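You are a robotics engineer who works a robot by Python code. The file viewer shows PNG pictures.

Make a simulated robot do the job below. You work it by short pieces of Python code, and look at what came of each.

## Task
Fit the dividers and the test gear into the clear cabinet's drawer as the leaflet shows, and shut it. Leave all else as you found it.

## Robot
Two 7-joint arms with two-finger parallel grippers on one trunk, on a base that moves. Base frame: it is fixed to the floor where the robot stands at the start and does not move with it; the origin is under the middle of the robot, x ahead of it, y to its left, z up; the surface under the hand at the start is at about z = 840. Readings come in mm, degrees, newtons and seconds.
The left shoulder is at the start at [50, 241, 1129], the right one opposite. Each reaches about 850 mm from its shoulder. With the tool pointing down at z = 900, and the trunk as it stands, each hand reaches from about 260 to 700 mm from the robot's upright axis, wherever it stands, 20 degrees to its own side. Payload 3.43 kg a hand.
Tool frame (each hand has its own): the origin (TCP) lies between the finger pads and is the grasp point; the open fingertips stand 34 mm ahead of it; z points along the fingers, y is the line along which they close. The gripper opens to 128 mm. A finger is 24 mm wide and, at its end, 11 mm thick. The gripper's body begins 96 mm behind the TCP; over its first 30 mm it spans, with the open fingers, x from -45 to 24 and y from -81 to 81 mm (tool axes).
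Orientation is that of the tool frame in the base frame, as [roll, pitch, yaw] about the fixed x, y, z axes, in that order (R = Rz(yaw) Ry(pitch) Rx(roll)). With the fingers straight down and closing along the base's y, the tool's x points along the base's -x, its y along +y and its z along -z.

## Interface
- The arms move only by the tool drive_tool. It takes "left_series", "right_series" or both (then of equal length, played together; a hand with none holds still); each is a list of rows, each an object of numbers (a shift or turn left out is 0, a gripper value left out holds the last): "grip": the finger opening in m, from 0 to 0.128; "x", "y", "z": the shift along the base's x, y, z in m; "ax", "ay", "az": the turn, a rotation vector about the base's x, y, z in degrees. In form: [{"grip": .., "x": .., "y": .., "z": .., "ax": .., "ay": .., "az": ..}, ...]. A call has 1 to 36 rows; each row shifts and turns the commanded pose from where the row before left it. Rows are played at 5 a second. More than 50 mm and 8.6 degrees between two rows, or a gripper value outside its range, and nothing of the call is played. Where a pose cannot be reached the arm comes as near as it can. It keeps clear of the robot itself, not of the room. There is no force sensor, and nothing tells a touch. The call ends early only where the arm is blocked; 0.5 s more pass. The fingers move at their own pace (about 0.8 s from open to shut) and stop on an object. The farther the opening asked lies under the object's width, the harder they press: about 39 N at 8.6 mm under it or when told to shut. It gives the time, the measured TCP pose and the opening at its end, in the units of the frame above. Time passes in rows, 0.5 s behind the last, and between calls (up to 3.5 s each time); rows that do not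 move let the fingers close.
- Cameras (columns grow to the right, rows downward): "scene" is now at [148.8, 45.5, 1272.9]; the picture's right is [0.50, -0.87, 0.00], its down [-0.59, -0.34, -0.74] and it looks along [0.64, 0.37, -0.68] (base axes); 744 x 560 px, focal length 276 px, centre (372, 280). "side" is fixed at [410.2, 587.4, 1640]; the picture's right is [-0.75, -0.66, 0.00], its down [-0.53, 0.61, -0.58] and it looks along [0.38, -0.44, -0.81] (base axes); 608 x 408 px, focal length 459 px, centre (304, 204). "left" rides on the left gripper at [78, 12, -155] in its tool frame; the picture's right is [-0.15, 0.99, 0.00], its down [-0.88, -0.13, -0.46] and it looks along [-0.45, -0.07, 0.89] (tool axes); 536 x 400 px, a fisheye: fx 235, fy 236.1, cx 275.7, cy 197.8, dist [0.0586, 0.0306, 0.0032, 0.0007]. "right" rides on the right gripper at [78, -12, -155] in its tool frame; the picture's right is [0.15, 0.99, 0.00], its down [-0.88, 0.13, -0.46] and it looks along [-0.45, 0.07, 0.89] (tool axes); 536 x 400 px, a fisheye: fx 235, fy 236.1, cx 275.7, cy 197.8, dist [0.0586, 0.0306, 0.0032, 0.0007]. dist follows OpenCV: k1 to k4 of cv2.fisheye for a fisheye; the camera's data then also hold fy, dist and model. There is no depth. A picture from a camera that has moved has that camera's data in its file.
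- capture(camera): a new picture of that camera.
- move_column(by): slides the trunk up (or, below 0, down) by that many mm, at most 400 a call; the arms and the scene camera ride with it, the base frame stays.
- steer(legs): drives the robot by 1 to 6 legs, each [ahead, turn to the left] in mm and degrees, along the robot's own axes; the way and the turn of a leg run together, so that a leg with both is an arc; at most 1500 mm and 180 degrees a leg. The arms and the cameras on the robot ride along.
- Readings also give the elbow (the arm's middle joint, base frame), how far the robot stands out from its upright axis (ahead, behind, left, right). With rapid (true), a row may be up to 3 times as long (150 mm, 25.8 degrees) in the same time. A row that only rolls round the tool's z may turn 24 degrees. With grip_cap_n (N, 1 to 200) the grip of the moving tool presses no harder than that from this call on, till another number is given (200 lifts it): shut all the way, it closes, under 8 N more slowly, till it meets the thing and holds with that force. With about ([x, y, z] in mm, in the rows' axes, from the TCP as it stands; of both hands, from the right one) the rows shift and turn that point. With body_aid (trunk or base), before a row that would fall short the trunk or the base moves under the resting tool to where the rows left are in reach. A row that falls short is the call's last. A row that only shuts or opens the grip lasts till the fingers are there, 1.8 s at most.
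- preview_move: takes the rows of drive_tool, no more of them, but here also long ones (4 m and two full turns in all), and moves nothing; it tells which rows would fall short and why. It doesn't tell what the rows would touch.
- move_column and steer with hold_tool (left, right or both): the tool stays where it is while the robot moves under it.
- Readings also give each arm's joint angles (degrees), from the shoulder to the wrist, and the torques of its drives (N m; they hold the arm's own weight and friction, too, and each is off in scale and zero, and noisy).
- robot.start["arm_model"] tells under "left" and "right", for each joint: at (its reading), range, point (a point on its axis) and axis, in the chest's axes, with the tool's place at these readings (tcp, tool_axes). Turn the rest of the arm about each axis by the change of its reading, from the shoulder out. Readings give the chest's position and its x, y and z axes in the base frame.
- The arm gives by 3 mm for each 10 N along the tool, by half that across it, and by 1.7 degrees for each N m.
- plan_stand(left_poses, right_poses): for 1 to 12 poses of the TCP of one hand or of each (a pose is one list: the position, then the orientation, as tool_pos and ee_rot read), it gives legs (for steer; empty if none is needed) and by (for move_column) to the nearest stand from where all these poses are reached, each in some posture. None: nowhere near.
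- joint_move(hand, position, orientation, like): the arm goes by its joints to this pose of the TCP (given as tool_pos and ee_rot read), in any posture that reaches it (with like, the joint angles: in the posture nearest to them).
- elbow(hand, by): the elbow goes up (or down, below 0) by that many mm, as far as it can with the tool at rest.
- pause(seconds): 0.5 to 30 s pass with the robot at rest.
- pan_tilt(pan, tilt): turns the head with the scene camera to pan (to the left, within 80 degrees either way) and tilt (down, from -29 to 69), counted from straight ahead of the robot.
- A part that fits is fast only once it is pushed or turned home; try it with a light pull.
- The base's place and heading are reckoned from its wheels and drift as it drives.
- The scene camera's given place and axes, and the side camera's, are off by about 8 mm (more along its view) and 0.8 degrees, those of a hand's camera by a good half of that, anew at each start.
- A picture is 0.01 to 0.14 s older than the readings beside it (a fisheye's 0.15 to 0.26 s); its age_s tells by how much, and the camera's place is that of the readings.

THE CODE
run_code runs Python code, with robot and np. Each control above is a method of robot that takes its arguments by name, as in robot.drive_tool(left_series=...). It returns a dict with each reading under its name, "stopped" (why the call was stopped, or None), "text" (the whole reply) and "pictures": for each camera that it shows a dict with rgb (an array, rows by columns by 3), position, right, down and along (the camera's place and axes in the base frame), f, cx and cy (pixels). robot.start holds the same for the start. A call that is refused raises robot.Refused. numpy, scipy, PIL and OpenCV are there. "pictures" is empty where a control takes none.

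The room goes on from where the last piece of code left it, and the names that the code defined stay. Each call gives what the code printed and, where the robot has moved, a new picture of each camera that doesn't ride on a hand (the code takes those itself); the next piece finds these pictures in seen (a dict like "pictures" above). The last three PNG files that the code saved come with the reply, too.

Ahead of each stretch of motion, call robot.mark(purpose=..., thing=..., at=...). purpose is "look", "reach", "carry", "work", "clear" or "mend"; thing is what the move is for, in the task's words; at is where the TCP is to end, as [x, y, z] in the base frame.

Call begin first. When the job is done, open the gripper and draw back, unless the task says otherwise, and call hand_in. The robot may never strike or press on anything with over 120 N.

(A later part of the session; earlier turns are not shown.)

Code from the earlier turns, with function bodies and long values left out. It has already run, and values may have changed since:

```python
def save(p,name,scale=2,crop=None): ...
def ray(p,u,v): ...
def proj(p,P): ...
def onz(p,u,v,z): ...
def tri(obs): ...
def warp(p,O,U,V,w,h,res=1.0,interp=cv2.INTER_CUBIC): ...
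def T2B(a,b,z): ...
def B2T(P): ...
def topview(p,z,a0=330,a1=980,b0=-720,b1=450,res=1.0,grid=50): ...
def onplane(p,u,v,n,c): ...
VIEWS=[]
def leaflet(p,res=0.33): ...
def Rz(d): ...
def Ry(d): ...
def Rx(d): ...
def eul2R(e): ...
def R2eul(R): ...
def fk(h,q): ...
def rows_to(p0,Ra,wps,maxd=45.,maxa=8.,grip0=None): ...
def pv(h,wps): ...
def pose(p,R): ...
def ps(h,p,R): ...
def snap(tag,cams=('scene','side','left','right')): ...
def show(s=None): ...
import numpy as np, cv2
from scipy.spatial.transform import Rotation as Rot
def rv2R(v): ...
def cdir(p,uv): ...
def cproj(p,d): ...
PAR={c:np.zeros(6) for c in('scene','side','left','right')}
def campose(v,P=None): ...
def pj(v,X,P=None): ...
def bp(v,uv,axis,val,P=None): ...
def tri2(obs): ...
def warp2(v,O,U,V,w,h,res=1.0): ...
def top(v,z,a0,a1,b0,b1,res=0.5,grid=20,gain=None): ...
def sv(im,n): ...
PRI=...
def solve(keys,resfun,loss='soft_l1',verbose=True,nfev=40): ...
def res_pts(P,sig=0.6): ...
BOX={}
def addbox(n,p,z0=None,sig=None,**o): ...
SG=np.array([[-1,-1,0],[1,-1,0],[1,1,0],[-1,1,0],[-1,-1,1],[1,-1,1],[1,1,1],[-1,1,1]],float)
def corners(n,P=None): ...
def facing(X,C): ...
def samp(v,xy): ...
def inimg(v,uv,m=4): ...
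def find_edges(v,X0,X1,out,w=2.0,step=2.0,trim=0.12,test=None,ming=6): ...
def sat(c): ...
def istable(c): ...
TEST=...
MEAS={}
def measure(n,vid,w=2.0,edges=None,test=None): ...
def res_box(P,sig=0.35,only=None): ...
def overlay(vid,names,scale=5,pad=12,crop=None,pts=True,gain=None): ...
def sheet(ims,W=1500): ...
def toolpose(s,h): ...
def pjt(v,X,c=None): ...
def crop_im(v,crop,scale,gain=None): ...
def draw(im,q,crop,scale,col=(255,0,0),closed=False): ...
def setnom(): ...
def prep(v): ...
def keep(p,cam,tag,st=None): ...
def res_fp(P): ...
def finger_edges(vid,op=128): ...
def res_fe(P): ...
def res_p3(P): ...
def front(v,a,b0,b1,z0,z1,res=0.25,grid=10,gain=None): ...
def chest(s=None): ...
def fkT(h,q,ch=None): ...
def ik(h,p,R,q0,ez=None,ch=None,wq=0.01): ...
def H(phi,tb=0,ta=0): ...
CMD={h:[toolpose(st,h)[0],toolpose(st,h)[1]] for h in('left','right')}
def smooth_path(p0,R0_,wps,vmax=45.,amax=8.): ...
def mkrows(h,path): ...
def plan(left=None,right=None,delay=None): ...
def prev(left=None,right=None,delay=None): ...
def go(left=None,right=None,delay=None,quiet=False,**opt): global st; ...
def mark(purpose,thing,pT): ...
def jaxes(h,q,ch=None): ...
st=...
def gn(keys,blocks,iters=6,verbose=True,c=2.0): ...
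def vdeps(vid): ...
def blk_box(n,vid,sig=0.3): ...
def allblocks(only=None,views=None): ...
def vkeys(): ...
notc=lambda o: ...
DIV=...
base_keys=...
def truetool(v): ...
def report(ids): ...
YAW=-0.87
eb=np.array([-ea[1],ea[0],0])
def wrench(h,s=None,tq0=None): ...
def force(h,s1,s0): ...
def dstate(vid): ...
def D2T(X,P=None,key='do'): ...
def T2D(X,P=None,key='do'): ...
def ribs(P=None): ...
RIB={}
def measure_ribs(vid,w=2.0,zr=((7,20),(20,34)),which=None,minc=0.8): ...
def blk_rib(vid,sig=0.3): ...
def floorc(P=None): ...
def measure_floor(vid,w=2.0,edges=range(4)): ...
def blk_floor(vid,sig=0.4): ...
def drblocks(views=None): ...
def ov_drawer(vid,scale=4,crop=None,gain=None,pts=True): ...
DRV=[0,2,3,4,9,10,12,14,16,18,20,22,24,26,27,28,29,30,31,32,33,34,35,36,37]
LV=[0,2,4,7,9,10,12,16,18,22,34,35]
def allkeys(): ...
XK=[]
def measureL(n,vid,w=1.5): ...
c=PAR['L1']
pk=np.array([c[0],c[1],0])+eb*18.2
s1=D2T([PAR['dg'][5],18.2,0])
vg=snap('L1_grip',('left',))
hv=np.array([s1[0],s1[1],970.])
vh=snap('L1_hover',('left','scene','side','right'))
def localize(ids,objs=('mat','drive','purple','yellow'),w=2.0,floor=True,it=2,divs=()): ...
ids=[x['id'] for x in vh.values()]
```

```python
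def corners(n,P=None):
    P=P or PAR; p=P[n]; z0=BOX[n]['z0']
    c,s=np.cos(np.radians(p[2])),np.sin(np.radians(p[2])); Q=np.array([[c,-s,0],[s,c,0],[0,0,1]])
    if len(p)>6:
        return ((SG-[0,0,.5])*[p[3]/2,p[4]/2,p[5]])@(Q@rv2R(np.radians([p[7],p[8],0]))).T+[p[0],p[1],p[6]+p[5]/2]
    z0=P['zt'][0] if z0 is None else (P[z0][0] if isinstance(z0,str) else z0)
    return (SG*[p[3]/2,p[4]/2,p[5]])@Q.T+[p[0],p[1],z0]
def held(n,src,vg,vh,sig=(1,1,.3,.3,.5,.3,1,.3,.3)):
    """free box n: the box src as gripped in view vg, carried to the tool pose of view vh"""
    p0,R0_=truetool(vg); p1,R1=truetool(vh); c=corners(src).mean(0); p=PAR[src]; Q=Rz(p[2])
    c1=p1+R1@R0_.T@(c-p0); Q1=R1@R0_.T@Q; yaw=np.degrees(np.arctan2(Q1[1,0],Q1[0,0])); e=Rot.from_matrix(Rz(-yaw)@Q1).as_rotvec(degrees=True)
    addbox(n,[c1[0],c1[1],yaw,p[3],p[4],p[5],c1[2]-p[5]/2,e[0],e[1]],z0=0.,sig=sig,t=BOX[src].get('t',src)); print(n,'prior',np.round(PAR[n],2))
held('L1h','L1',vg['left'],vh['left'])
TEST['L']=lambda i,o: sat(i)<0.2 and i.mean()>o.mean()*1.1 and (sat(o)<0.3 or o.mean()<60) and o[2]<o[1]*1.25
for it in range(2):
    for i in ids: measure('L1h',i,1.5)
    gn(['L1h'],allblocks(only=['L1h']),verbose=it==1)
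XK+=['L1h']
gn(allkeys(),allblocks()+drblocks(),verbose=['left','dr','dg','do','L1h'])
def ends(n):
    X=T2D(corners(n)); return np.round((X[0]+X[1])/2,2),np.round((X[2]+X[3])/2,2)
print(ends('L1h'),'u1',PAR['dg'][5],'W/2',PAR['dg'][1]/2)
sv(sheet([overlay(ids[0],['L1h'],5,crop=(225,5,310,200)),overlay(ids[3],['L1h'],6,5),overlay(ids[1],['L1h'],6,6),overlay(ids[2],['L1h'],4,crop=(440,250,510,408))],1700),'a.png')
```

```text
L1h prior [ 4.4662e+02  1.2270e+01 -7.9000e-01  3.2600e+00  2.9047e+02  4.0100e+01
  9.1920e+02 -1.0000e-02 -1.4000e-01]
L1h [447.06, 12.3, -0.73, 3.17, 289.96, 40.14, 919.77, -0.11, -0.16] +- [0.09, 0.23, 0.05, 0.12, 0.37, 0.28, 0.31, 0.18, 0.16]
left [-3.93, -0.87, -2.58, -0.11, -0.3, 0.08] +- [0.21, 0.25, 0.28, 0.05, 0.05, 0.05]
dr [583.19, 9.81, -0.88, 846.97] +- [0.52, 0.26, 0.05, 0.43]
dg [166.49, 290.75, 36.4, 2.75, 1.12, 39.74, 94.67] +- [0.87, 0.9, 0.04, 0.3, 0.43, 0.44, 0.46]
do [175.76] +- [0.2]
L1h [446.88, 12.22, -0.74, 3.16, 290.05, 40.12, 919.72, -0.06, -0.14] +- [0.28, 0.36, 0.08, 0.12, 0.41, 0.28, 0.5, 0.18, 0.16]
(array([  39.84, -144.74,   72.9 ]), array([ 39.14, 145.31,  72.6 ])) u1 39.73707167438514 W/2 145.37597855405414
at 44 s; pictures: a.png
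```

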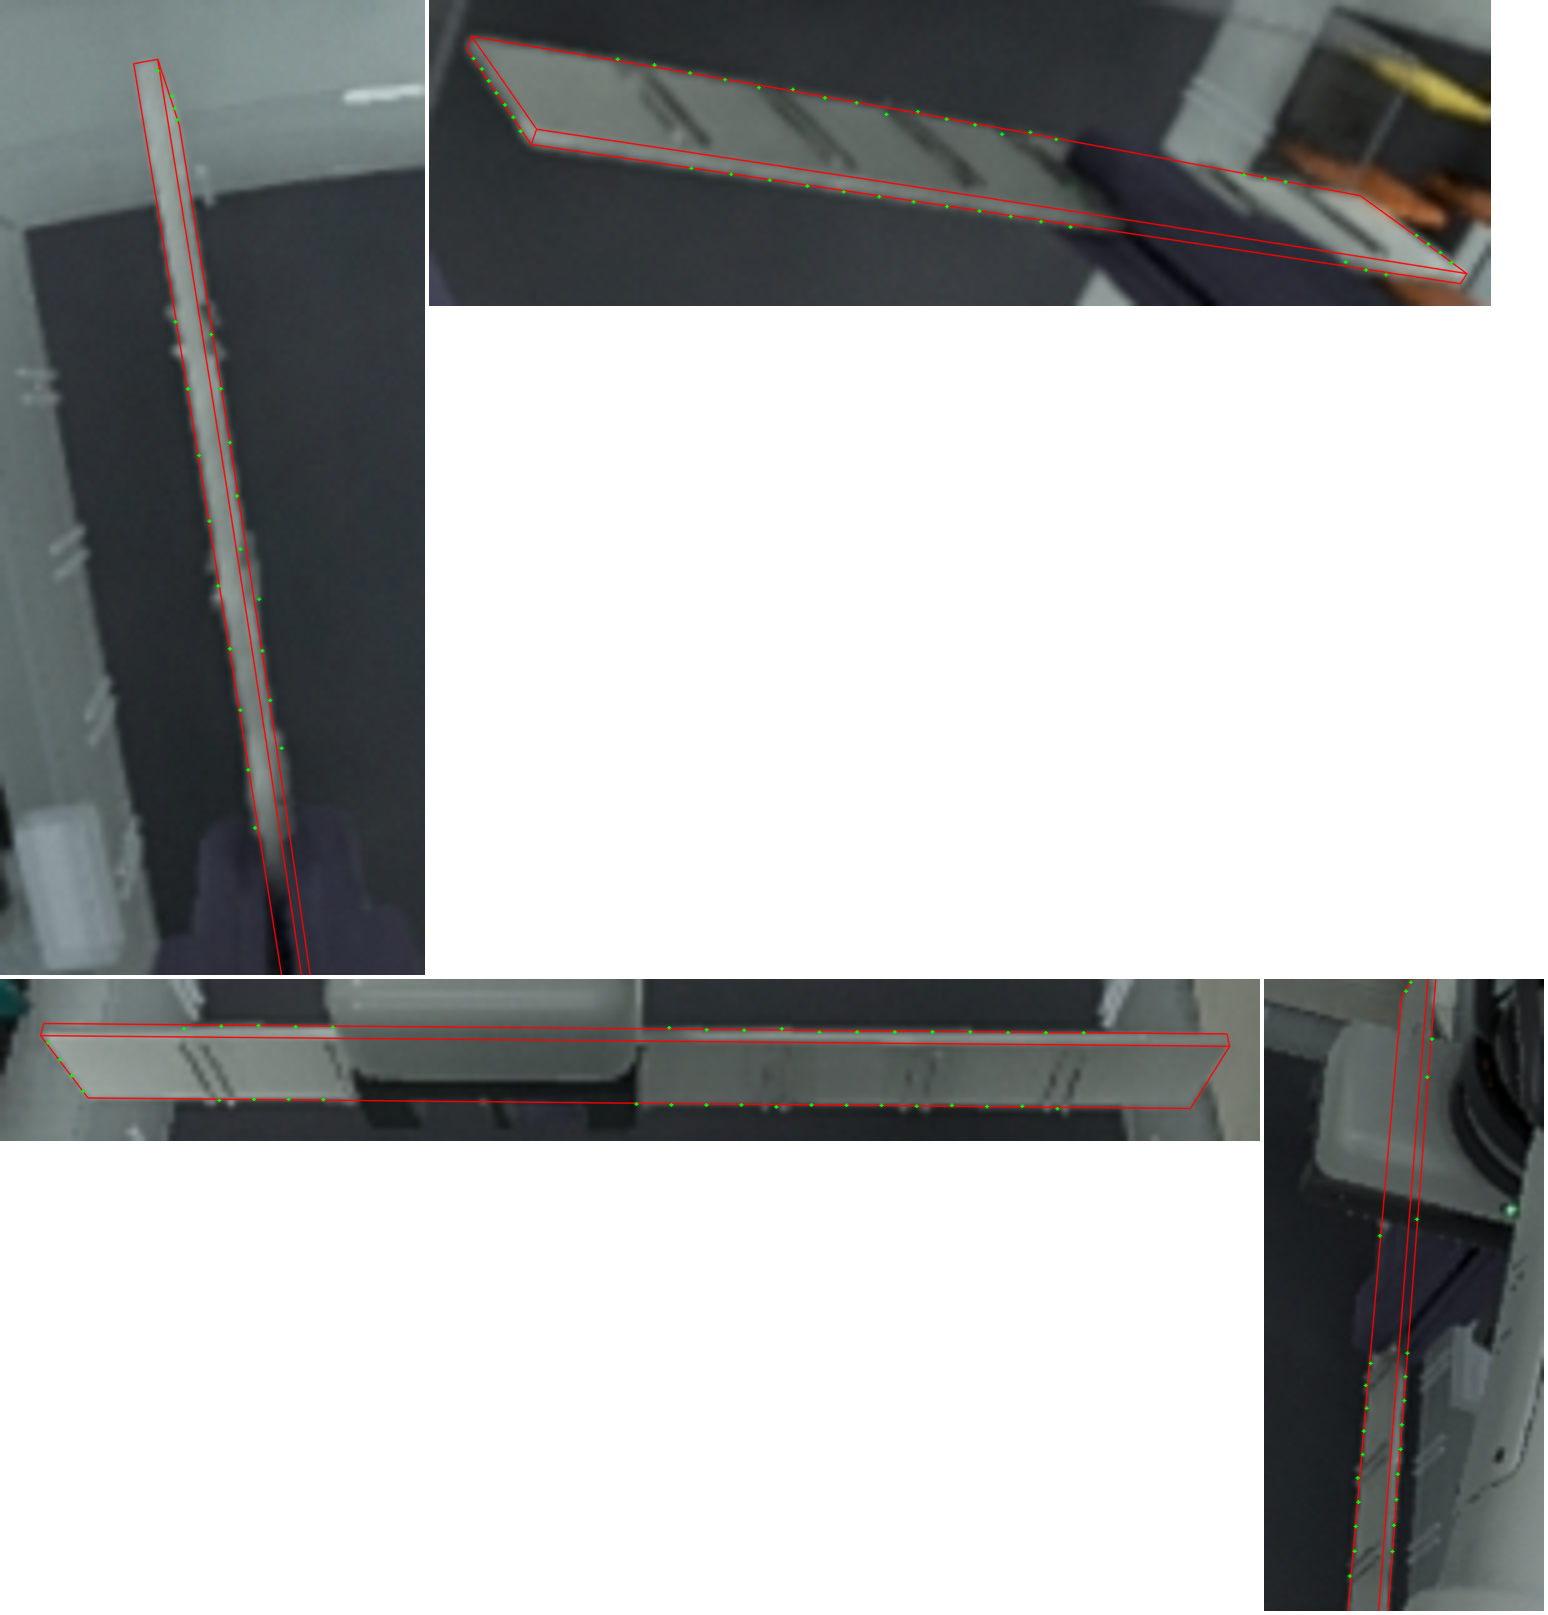

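```python
def dtq(h,s0): return np.round(np.array(st[h+'_joint torques'])-np.array(s0[h+'_joint torques']),2)
s0=st
p=CMD['left'][0]+[0.2,-0.3,0]; R=Rz(-0.13)@CMD['left'][1]
go(left=[dict(p=p+[0,0,-4],R=R,v=5),dict(p=p+[0,0,-13],v=4.5)]); d=dtq('left',s0); print(d)
if abs(d[4:6]).max()<0.25:
    go(left=[dict(p=p+[0,0,-29],v=5.5)]); print(dtq('left',s0))
vh2=snap('L1_in1',('left','scene','side','right')); ids2=[x['id'] for x in vh2.values()]
localize(ids2,objs=('mat',),divs=list(DIV)); report(ids2)
def reheld(n,src,va,vb,ids_,sig=None):
    p0,R0_=truetool(va); p1,R1=truetool(vb); p=PAR[src]; c=corners(src).mean(0); Q=Rz(p[2])@(rv2R(np.radians([p[7],p[8],0])) if len(p)>6 else np.eye(3))
    c1=p1+R1@R0_.T@(c-p0); Q1=R1@R0_.T@Q; yaw=np.degrees(np.arctan2(Q1[1,0],Q1[0,0])); e=Rot.from_matrix(Rz(-yaw)@Q1).as_rotvec(degrees=True)
    addbox(n,[c1[0],c1[1],yaw,p[3],p[4],p[5],c1[2]-p[5]/2,e[0],e[1]],z0=0.,sig=sig or (.7,.7,.2,.05,.1,.1,.7,.3,.3),t=BOX[src].get('t',src)); print(n,'prior',ends(n))
    for it in range(2):
        for i in ids_: measure(n,i,1.5)
        gn([n],allblocks(only=[n]),verbose=False)
    print(n,'fit  ',ends(n),np.round(PAR[n][[2,7,8]],2).tolist())
reheld('L1i','L1h',vh['left'],vh2['left'],ids2)
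sv(sheet([overlay(ids2[0],['L1i'],6,crop=(225,5,310,100),pts=False),crop_im(vh2['left'],(225,5,310,100),6),overlay(ids2[3],['L1i'],6,9)],1700),'a.png')
```

```text
left cmd [447.9  29.9 957. ] err [-2.   0.6 -0.3] [0.2 0.2 0.3] open 1.8 q [85, 21, -90, 119, 85, -91, 7] elb [ 467.  332. 1197.] tq [7.89, -0.84, 6.17, 0.35, -0.17, -0.01, 0.08]
[-0.36 -0.36 -0.17  0.21  0.    0.01  0.01]
left cmd [447.9  29.9 941. ] err [-0.7  0.4  0.8] [0.2 0.2 0.3] open 1.8 q [83, 21, -92, 118, 83, -89, 7] elb [ 469.  328. 1183.] tq [8.51, -0.72, 6.63, 0.57, -0.06, -0.16, 0.07]
[ 0.26 -0.24  0.29  0.43  0.11 -0.14  0.  ]
43 L1_in1 [447.8  30.5 941.9] -read [0.6 0.1 0.1] -camread [ 1.5 -0.   1.6] rot-read [-0.08 -0.11  0.11]
46 L1_in1 [ 422.5 -237.3 1018.6] -read [-0.2  0.4  0.4] -camread [-0.3 -0.4 -0.3] rot-read [-0.01  0.04  0.11]
L1i prior (array([  40.48, -145.08,   43.57]), array([ 39.76, 144.96,  43.2 ]))
L1i fit   (array([  40.26, -145.08,   43.79]), array([ 39.58, 144.98,  42.71])) [-0.75, -0.21, -0.04]
at 46 s; pictures: scene, side, a.png
```

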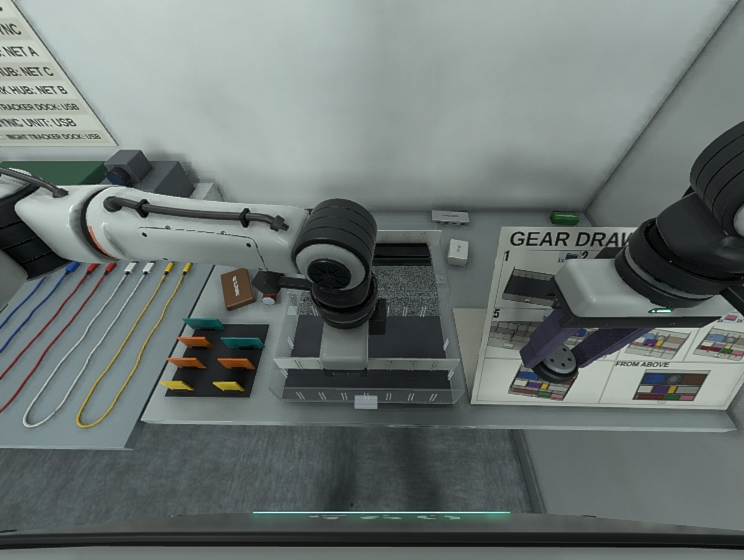

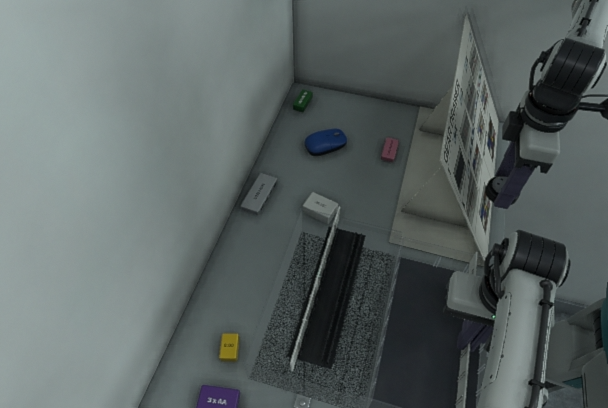

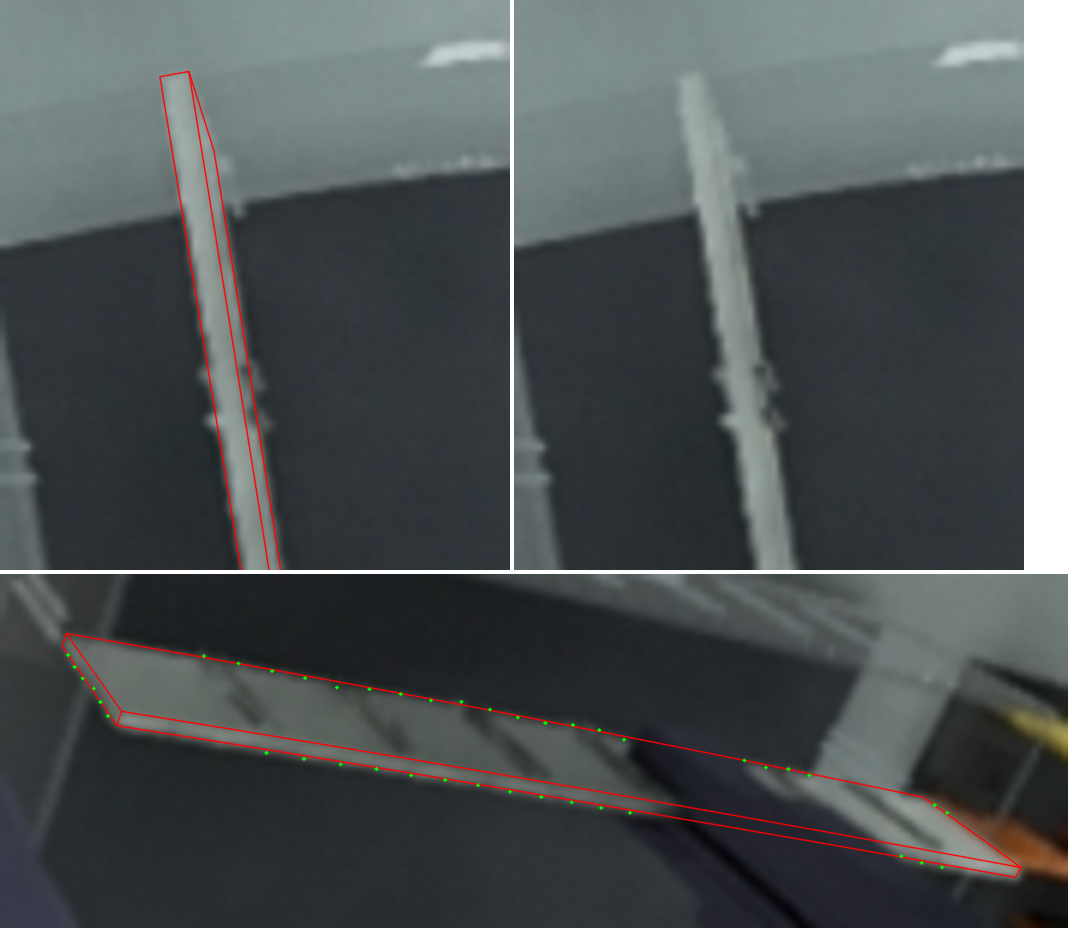

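```python
s0=st
mark('work','first long divider, into its slots',[s1[0],s1[1],898])
p=CMD['left'][0]+[-0.15,0,0]; R=Rz(-0.17)@CMD['left'][1]
go(left=[dict(p=p+[0,0,-2],R=R),dict(p=p+[0,0,-11],v=3)]); d=dtq('left',s0); print(d)
vh3=snap('L1_in2',('left','scene','side','right')); ids3=[x['id'] for x in vh3.values()]
localize(ids3,objs=('mat',),divs=list(DIV)); report(ids3)
reheld('L1j','L1i',vh2['left'],vh3['left'],ids3,sig=(.7,.7,.3,.05,.1,.1,2,1.5,.5))
sv(sheet([crop_im(vh3['left'],(225,5,310,100),6),overlay(ids3[3],['L1j'],6,9)],1700),'a.png')
```

```text
left cmd [447.7  29.9 930. ] err [-1.  -0.8  4.5] [ 0.    0.1  -0.13] open 1.8 q [83, 21, -92, 118, 82, -89, 6] elb [ 468.  326. 1180.] tq [5.88, -1.03, 3.35, 0.1, -0.43, 0.48, 0.09]
[-2.63 -0.31 -3.28 -0.47 -0.37  0.64  0.02]
47 L1_in2 [447.7  30.4 935.5] -read [0.9 1.3 1. ] -camread [ 0.7 -0.4 -0.2] rot-read [ 0.06 -0.03  0.19]
50 L1_in2 [ 422.1 -237.2 1018.8] -read [-0.2  0.3  0.3] -camread [-0.7 -0.6 -0.7] rot-read [-0.06  0.06  0.07]
L1j prior (array([  38.71, -145.22,   37.52]), array([ 40.67, 144.83,  36.15]))
L1j fit   (array([  38.84, -145.23,   36.77]), array([ 40.81, 144.81,  36.28])) [-1.27, -0.1, -0.11]
at 47 s; pictures: scene, side, a.png
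```

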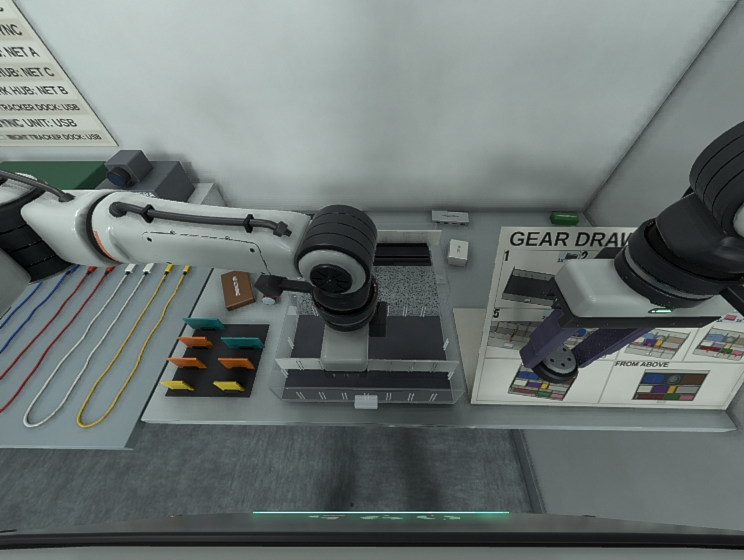

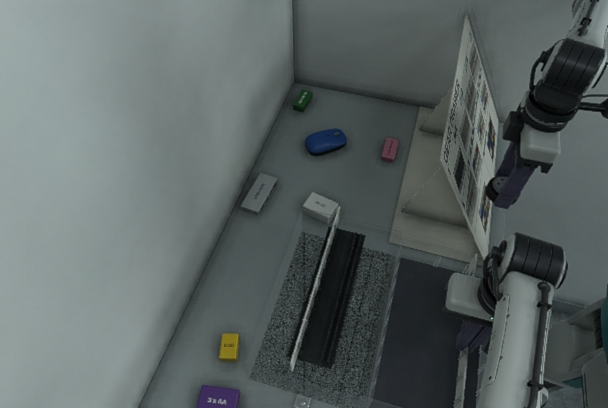

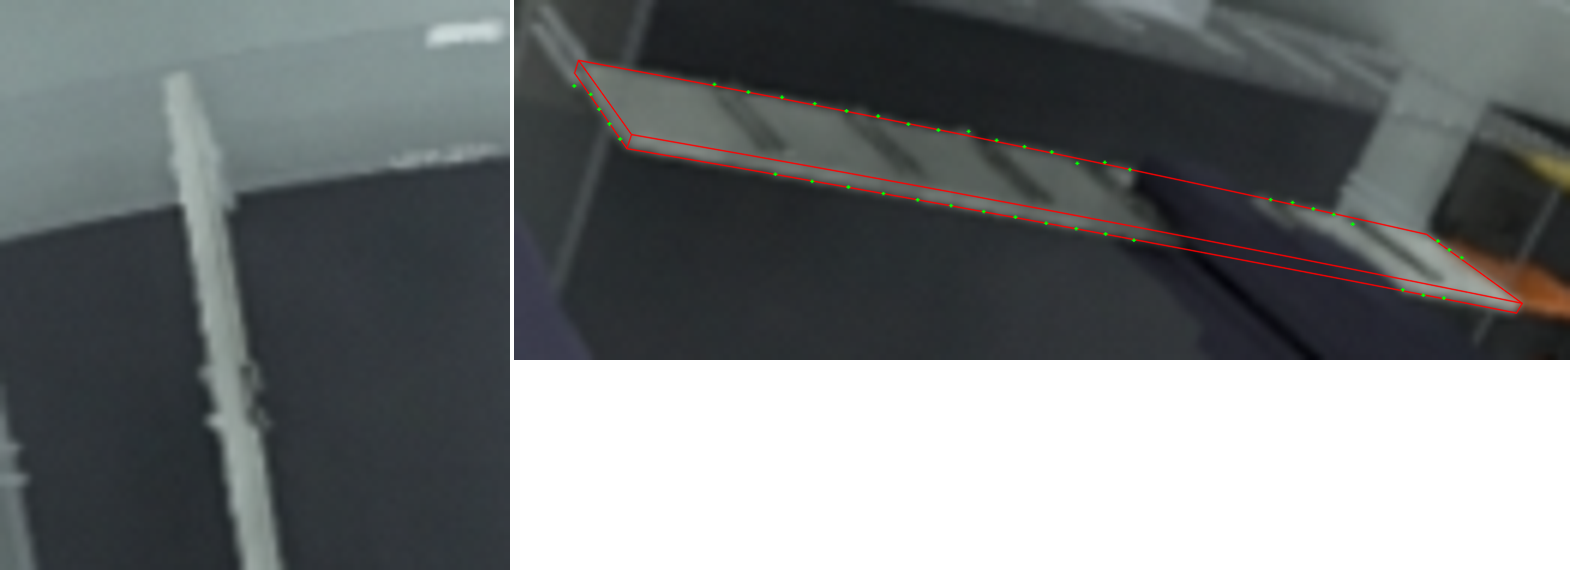

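```python
mark('mend','first long divider, into its slots',[s1[0],s1[1],898])
p=CMD['left'][0]+[0,0,3]; R=CMD['left'][1]
go(left=[dict(p=p,R=Rz(0.15)@R),dict(R=Rz(0.6)@R,n=3)]); d=dtq('left',s0); print(d)
vh4=snap('L1_in3',('left','scene','side','right')); ids4=[x['id'] for x in vh4.values()]
localize(ids4,objs=('mat',),divs=list(DIV)); report(ids4[:1])
reheld('L1k','L1j',vh3['left'],vh4['left'],ids4,sig=(.7,.7,.3,.05,.1,.1,2,1.5,.5))
```

```text
left cmd [447.7  29.9 933. ] err [-2.2  0.1  0.5] [-0.2   0.2  -0.13] open 1.8 q [82, 21, -92, 118, 82, -89, 7] elb [ 465.  329. 1177.] tq [8.12, -1.04, 6.1, 0.59, -0.08, -0.44, 0.15]
[-0.39 -0.32 -0.53  0.02 -0.02 -0.28  0.08]
51 L1_in3 [447.1  30.2 934.4] -read [1.5 0.2 0.9] -camread [0.1 0.7 0.9] rot-read [-0.02 -0.09 -0.05]
L1k prior (array([  39.2 , -145.65,   36.52]), array([ 39.31, 144.39,  34.61]))
L1k fit   (array([  38.86, -145.62,   36.93]), array([ 39.43, 144.41,  34.89])) [-0.99, -0.4, 0.05]
at 48 s; pictures: scene, side
```

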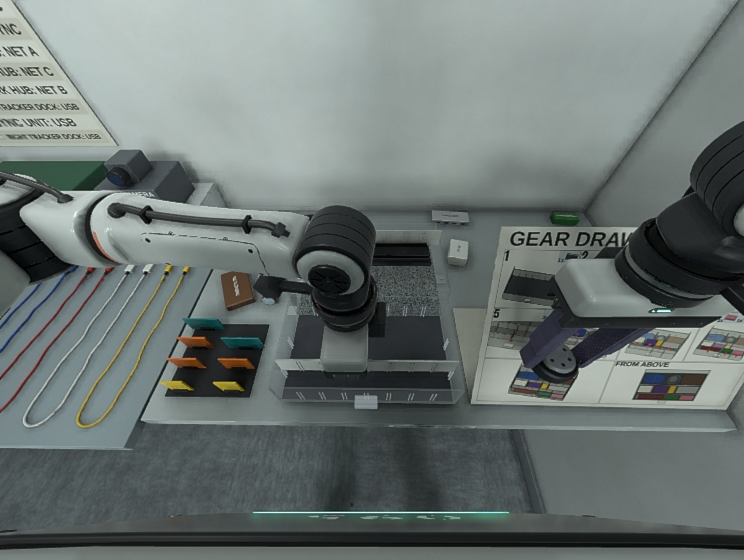

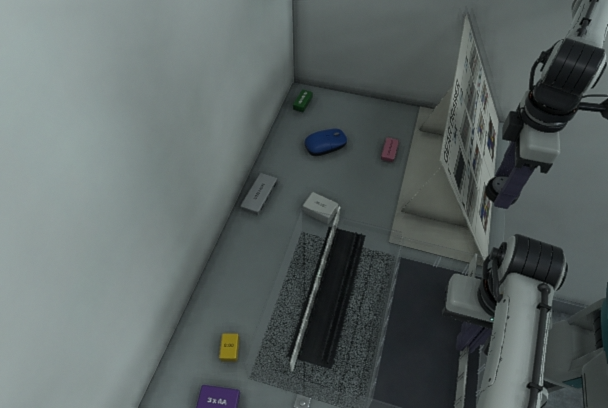

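```python
p=CMD['left'][0]; R=CMD['left'][1]
go(left=[dict(p=p+[0.7,0.3,0],R=Rz(0.25)@R,n=2)]); d=dtq('left',s0); print(d)
vh5=snap('L1_in4',('left','scene','side','right')); ids5=[x['id'] for x in vh5.values()]
localize(ids5,objs=('mat',),divs=list(DIV)); report(ids5[:1])
reheld('L1l','L1k',vh4['left'],vh5['left'],ids5,sig=(.7,.7,.3,.05,.1,.1,2,1.5,.5))
```

```text
left cmd [448.4  30.2 933. ] err [-0.9 -0.9 -0.1] [-0.1   0.3  -0.18] open 1.8 q [82, 21, -92, 118, 81, -89, 7] elb [ 465.  329. 1177.] tq [8.22, -0.23, 6.45, 0.29, -0.17, -0.53, 0.18]
[-0.29  0.49 -0.18 -0.28 -0.11 -0.37  0.11]
55 L1_in4 [447.6  30.1 934.4] -read [0.1 0.9 1.5] -camread [-0.2 -0.8  0.8] rot-read [-0.07 -0.08 -0.18]
L1l prior (array([  39.49, -145.68,   36.77]), array([ 39.74, 144.35,  34.97]))
L1l fit   (array([  39.85, -145.32,   35.8 ]), array([ 39.68, 144.7 ,  33.82])) [-0.85, -0.39, 0.06]
at 49 s; pictures: scene, side
```

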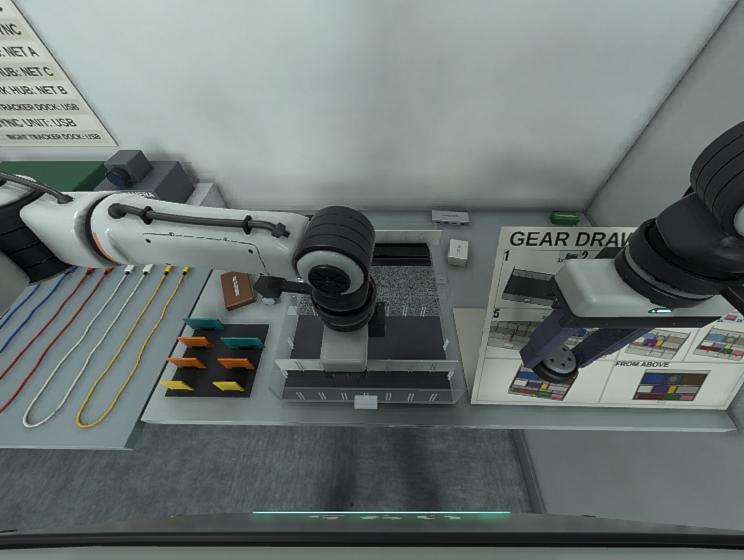

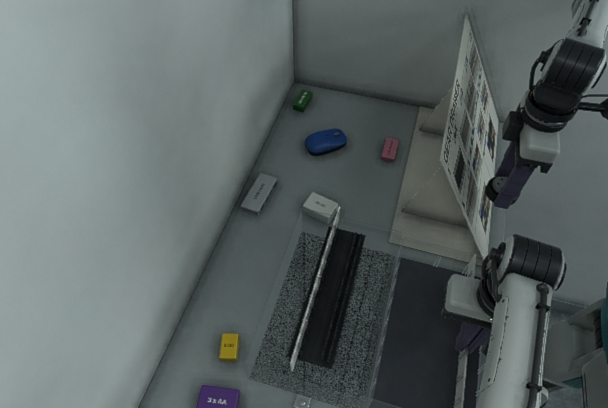

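```python
mark('work','first long divider, into its slots',[s1[0],s1[1],898])
p=CMD['left'][0].copy(); R=CMD['left'][1]
go(left=[dict(p=p+[0,0,-5],n=2)]); d=dtq('left',s0); print(d)
vh6=snap('L1_in5',('left','scene','side','right')); ids6=[x['id'] for x in vh6.values()]
localize(ids6,objs=('mat',),divs=list(DIV)); report(ids6[:1])
reheld('L1m','L1l',vh5['left'],vh6['left'],ids6,sig=(.7,.7,.3,.05,.1,.1,2,1.5,.5))
```

```text
left cmd [448.4  30.2 928. ] err [-2.1 -0.2  1.3] [-0.1   0.2  -0.28] open 1.8 q [82, 21, -93, 118, 81, -88, 7] elb [ 466.  330. 1176.] tq [8.11, -0.37, 6.32, 0.74, -0.27, -0.19, 0.2]
[-0.4   0.35 -0.31  0.17 -0.21 -0.03  0.13]
59 L1_in5 [447.6  30.7 930.1] -read [1.3 0.8 0.8] -camread [-0.9  1.1  1.6] rot-read [-0.03 -0.01  0.19]
L1m prior (array([  40.69, -144.67,   31.44]), array([ 39.12, 145.35,  29.67]))
L1m fit   (array([  40.11, -145.01,   32.33]), array([ 39.42, 145.01,  29.87])) [-0.75, -0.49, 0.1]
at 50 s; pictures: scene, side
```

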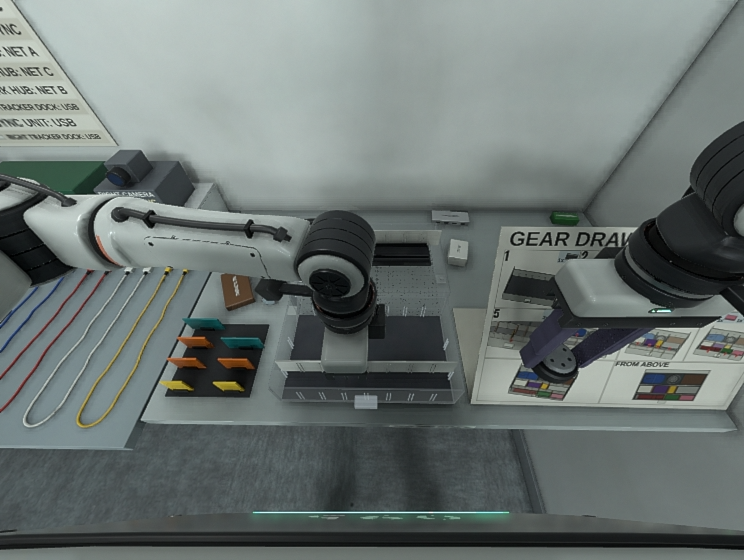

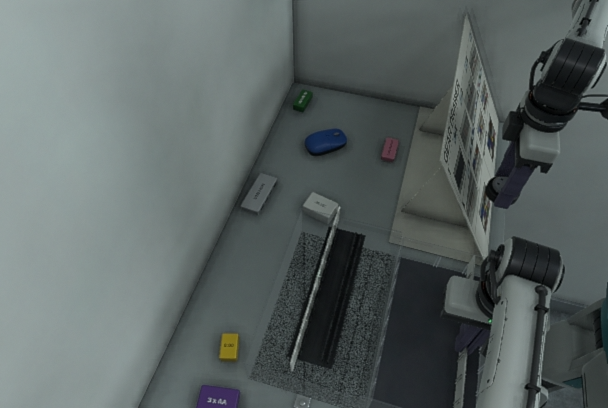

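```python
p=CMD['left'][0].copy(); R=Rz(-0.15)@CMD['left'][1]
go(left=[dict(p=[p[0],p[1],904],R=R,v=8),dict(p=[p[0],p[1],892],v=4)]); d=dtq('left',s0); print(d,np.round(force('left',st,s0),1))
vh7=snap('L1_home',('left','scene','side','right')); ids7=[x['id'] for x in vh7.values()]
localize(ids7,objs=('mat',),divs=list(DIV)); report(ids7[:1])
reheld('L1n','L1m',vh6['left'],vh7['left'],ids7,sig=(.7,.7,.3,.05,.1,.1,2,1.5,.5))
sv(sheet([crop_im(vh7['left'],(200,0,400,200),4),overlay(ids7[3],['L1n'],6,12,pts=False)],1700),'a.png')
```

```text
left cmd [448.4  30.2 892. ] err [-0.7 -1.3  6.3] [ 0.1  -0.   -0.03] open 1.8 q [80, 21, -96, 116, 77, -86, 6] elb [ 464.  326. 1165.] tq [5.26, -1.04, 2.76, -0.27, -0.68, 0.62, 0.3]
[-3.25 -0.32 -3.87 -0.84 -0.62  0.78  0.23] [  1.9  -3.2 -15.7   0.   -0.    0.2]
63 L1_home [447.5  30.5 899.2] -read [-0.2  1.6  0.9] -camread [ 0.7 -0.  -0.6] rot-read [0.02 0.04 0.04]
L1n prior (array([  39.95, -145.  ,    0.66]), array([ 39.54, 145.04,  -0.52]))
L1n fit   (array([  40.91, -146.14,   -0.87]), array([ 39.4 , 143.94,   0.87])) [-0.58, 0.34, -0.11]
at 51 s; pictures: scene, side, a.png
```

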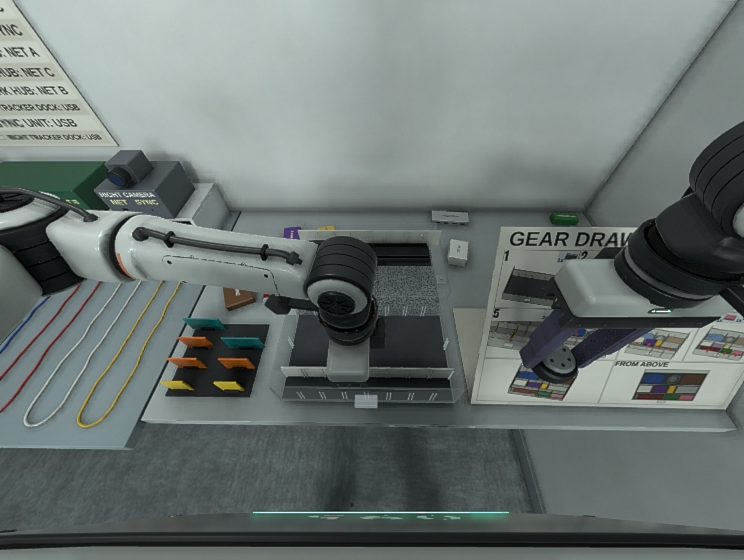

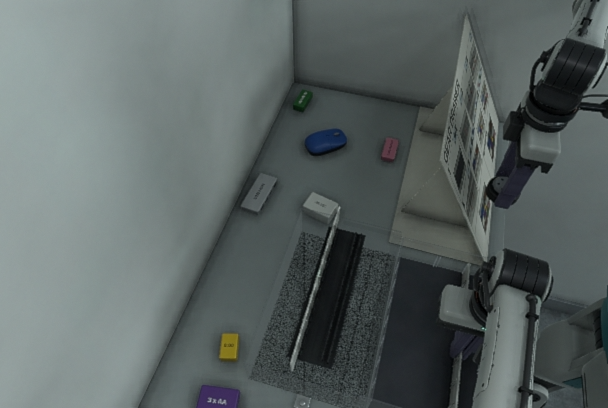

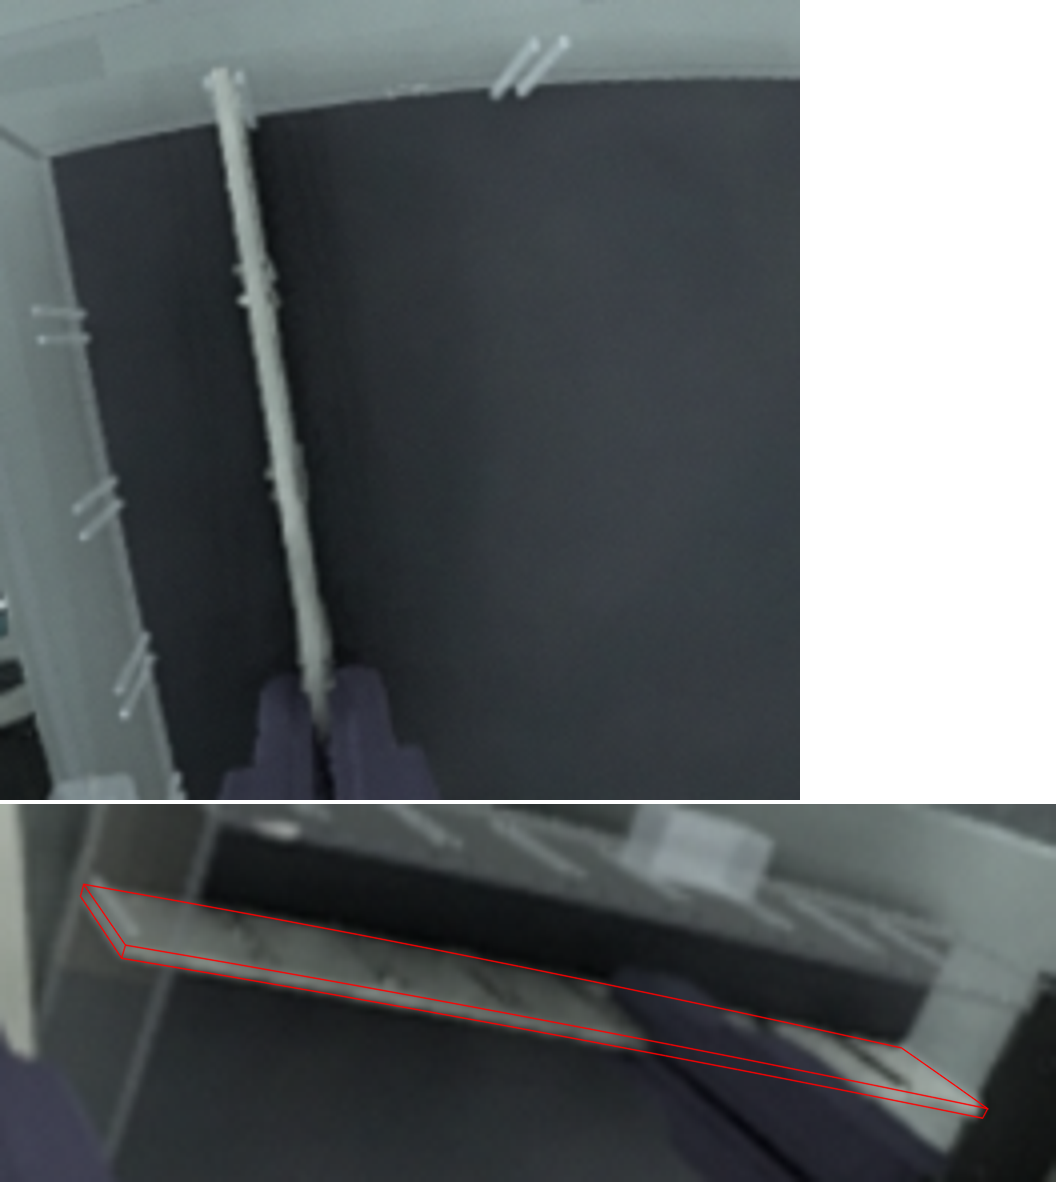

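```python
p=CMD['left'][0].copy()
mark('work','first long divider, light pull to check the fit',[p[0],p[1],901.5])
go(left=[dict(p=[p[0],p[1],898.5]),dict(p=[p[0],p[1],901.5],n=2)]); d=dtq('left',s0); print(d,np.round(force('left',st,s0),1))
vh8=snap('L1_pull',('left','scene','right')); ids8=[x['id'] for x in vh8.values()]
localize(ids8,objs=('mat',),divs=list(DIV)); report(ids8[:1])
sv(sheet([crop_im(vh7['left'],(230,5,290,65),8),crop_im(vh8['left'],(230,5,290,65),8),crop_im(vh7['right'],(335,165,415,225),8),crop_im(vh8['right'],(335,165,415,225),8)],1400),'a.png')
```

```text
left cmd [448.4  30.2 901.5] err [-1.9 -0.   0.6] [ 0.1  -0.   -0.03] open 1.8 q [80, 21, -96, 117, 77, -86, 7] elb [ 467.  327. 1164.] tq [8.48, -0.3, 6.68, 0.96, -0.03, -0.16, 0.21]
[-0.03  0.42  0.05  0.39  0.03  0.    0.14] [-0.2  0.   0.5 -0.  -0.   0.1]
67 L1_pull [447.4  30.5 901.2] -read [ 0.9  0.4 -0.9] -camread [-0.6  1.1 -0. ] rot-read [0.04 0.08 0.15]
at 52 s; pictures: scene, side, a.png
```

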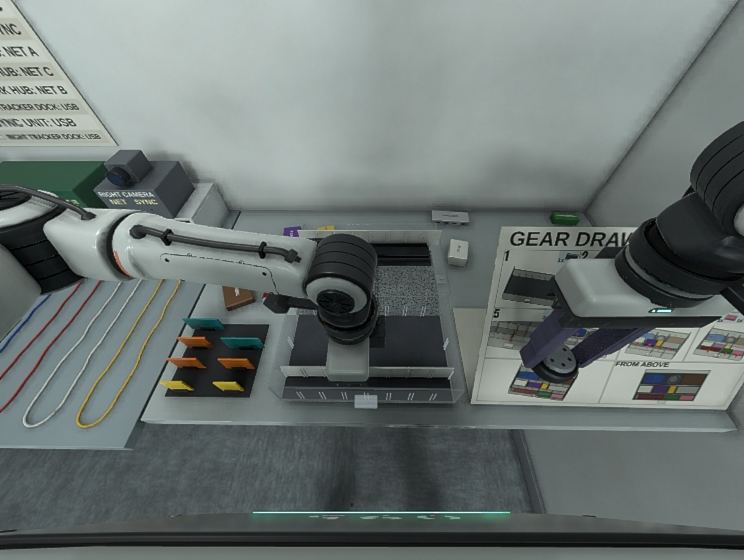

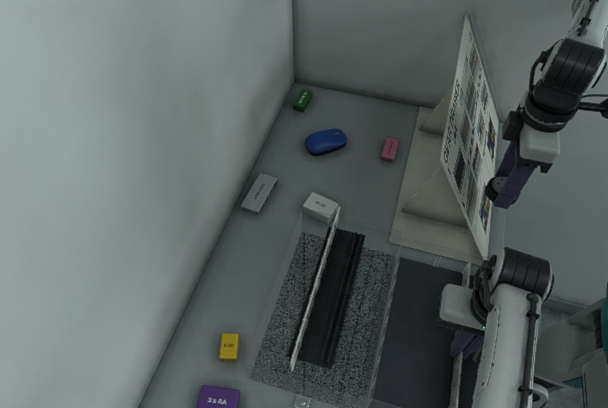

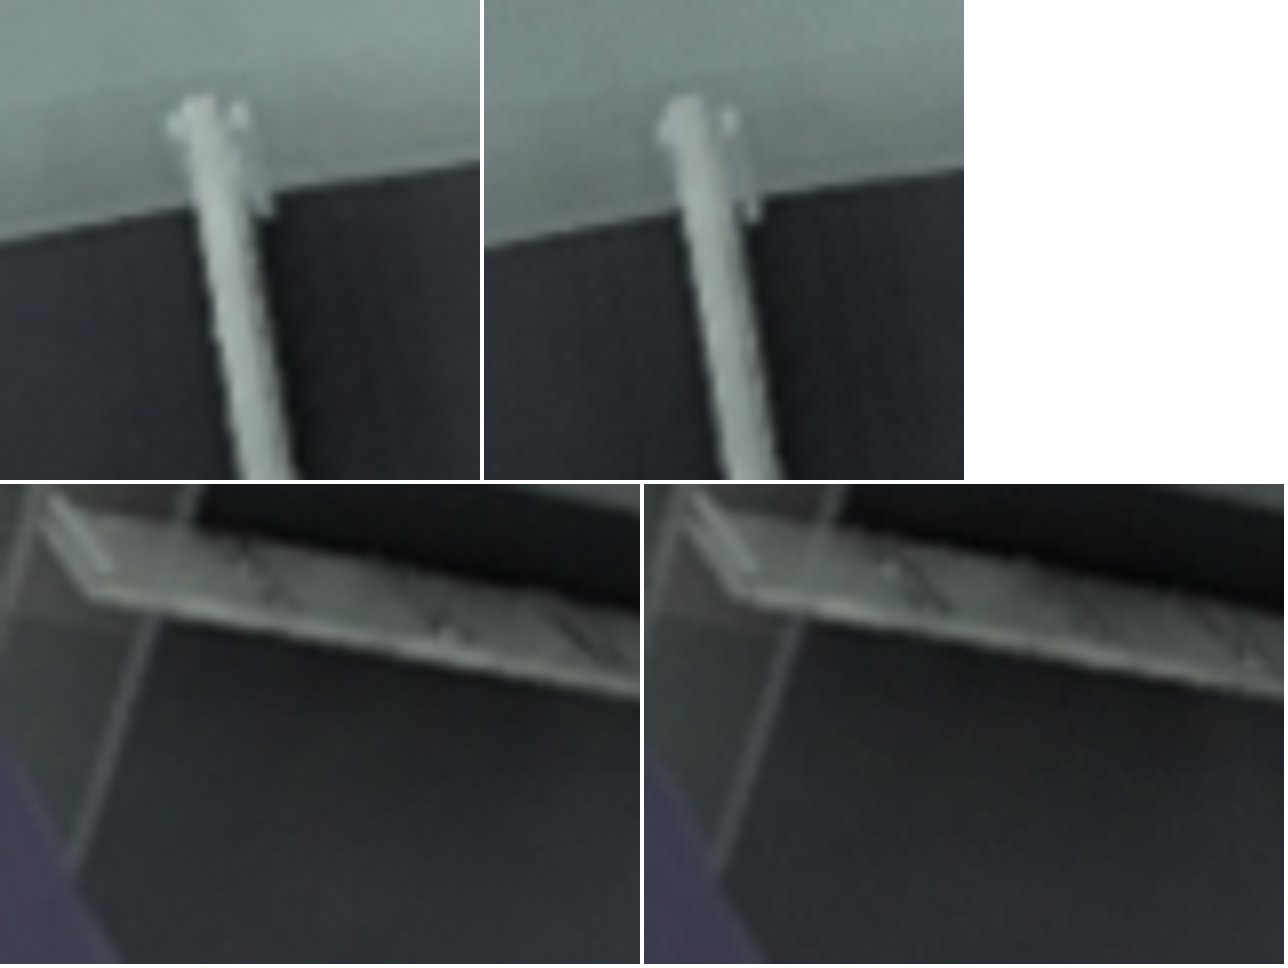

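```python
p=CMD['left'][0].copy()
mark('work','first long divider, press home',[p[0],p[1],898])
go(left=[dict(p=[p[0],p[1],883],v=5),dict(n=1)]); d=dtq('left',s0); print(d,np.round(force('left',st,s0),1))
vh9=snap('L1_press2',('left',)); localize([vh9['left']['id']],objs=()); report([vh9['left']['id']])
mark('work','first long divider, light pull to check the fit',[p[0],p[1],902])
go(left=[dict(p=[p[0],p[1],898],v=8),dict(p=[p[0],p[1],902],n=2)]); d=dtq('left',s0); print(d,np.round(force('left',st,s0),1))
vh10=snap('L1_pull2',('left',)); localize([vh10['left']['id']],objs=()); report([vh10['left']['id']])
sv(sheet([crop_im(x['left'],(230,5,290,65),7) for x in(vh7,vh9,vh10)]+[crop_im(x['left'],(250,140,310,200),7) for x in(vh7,vh9,vh10)],1300),'a.png')
```

```text
left cmd [448.4  30.2 883. ] err [-1.2 -0.  15.8] [ 0.1  -0.1  -0.03] open 1.8 q [79, 20, -96, 116, 77, -86, 6] elb [ 463.  328. 1162.] tq [1.84, -0.61, -2.33, -1.77, -0.83, 1.75, 0.27]
[-6.67  0.11 -8.96 -2.34 -0.77  1.91  0.2 ] [  2.1  -7.3 -35.3  -0.   -0.    0.1]
70 L1_press2 [447.4  30.6 899.1] -read [0.2 0.4 0.3] -camread [-0.4 -0.5  0.4] rot-read [-0.02  0.    0.15]
left cmd [448.4  30.2 902. ] err [-1.1  0.6  1. ] [ 0.2   0.1  -0.03] open 1.8 q [80, 21, -96, 117, 77, -86, 7] elb [ 467.  328. 1164.] tq [8.6, -0.53, 6.49, 1.49, -0.18, -0.12, 0.29]
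[ 0.09  0.19 -0.14  0.92 -0.12  0.04  0.22] [ 0.3 -0.2  0.4 -0.  -0.   0.1]
71 L1_pull2 [447.5  30.6 901.4] -read [ 0.2 -0.2 -1.6] -camread [ 0.2  1.9 -1.7] rot-read [-0.02  0.04  0.14]
at 54 s; pictures: scene, side, a.png
```

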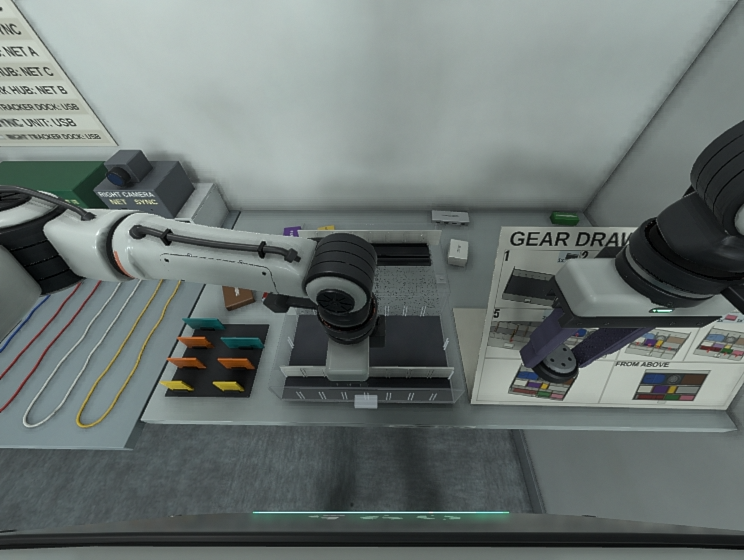

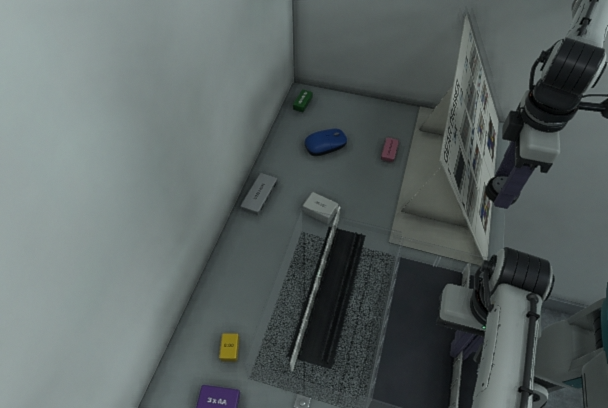

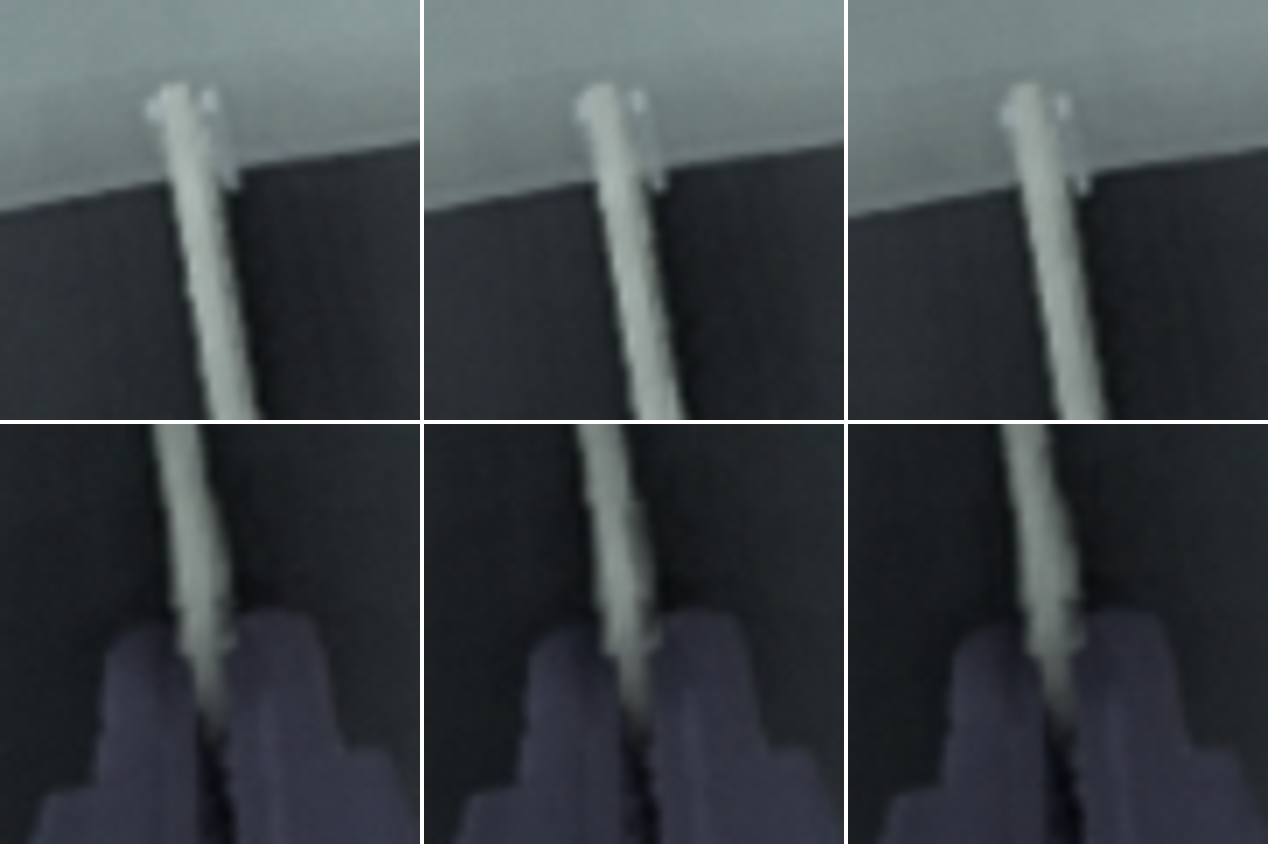

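```python
p=CMD['left'][0].copy()
go(left=[dict(p=[p[0],p[1],896],v=4)])
c=PAR['L2']; pk=np.array([c[0],c[1],0])+eb*18.2; pk[2]=978.3; print(pk)
mark('clear','first long divider',[p[0],p[1],950])
go(left=[dict(g=20)])
mark('reach','second long divider',pk)
Rp=H(-90+YAW)
go(left=[dict(p=[p[0],p[1],945],r=8),dict(p=[500,29,1005],R=Rp,r=10),dict(p=[680,27,1022],r=8),dict(p=pk+[0,0,26],v=25,r=3),dict(p=pk,v=9),dict(g=0)])
vg=snap('L2_grip',('left','scene','side'))
for n in('L1h','L1i','L1j','L1k','L1l','L1m','L1n'):
    if n!='L1h':
        for k in [k for k in MEAS if k[0]==n]: del MEAS[k]
localize([x['id'] for x in vg.values()],objs=('mat','yellow','purple'));report([vg['left']['id']])
sv(overlay(vg['left']['id'],['L2'],3,crop=(30,0,430,290),pts=False),'a.png')
```

```text
left cmd [448.4  30.2 896. ] err [-1.3 -0.1  2.9] [ 0.1  -0.   -0.03] open 1.8 q [79, 21, -96, 117, 77, -86, 7] elb [ 466.  330. 1162.] tq [6.87, -0.77, 5.16, 0.74, -0.14, 0.22, 0.21]
[701.17757976  26.50842654 978.3       ]
left cmd [448.4  30.2 896. ] err [-0.2  0.2  0.6] [ 0.1   0.1  -0.03] open 19.6 q [79, 21, -96, 117, 76, -86, 7] elb [ 465.  330. 1163.] tq [7.86, -1.22, 6.24, 1.64, -0.14, -0.13, 0.12]
left cmd [701.2  26.5 978.3] err [-1.3  0.9  0.8] [0.   0.   0.07] open 1.8 q [88, 3, -86, 51, 86, -91, -43] elb [ 484.  235. 1207.] tq [12.05, -0.95, 5.23, 0.19, -0.23, -0.07, 0.07]
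72 L2_grip [701.   27.5 979.1] -read [1.1 0.1 0. ] -camread [-0.2  1.3 -0.4] rot-read [ 0.01 -0.06  0.01]
at 60 s; pictures: scene, side, a.png
```

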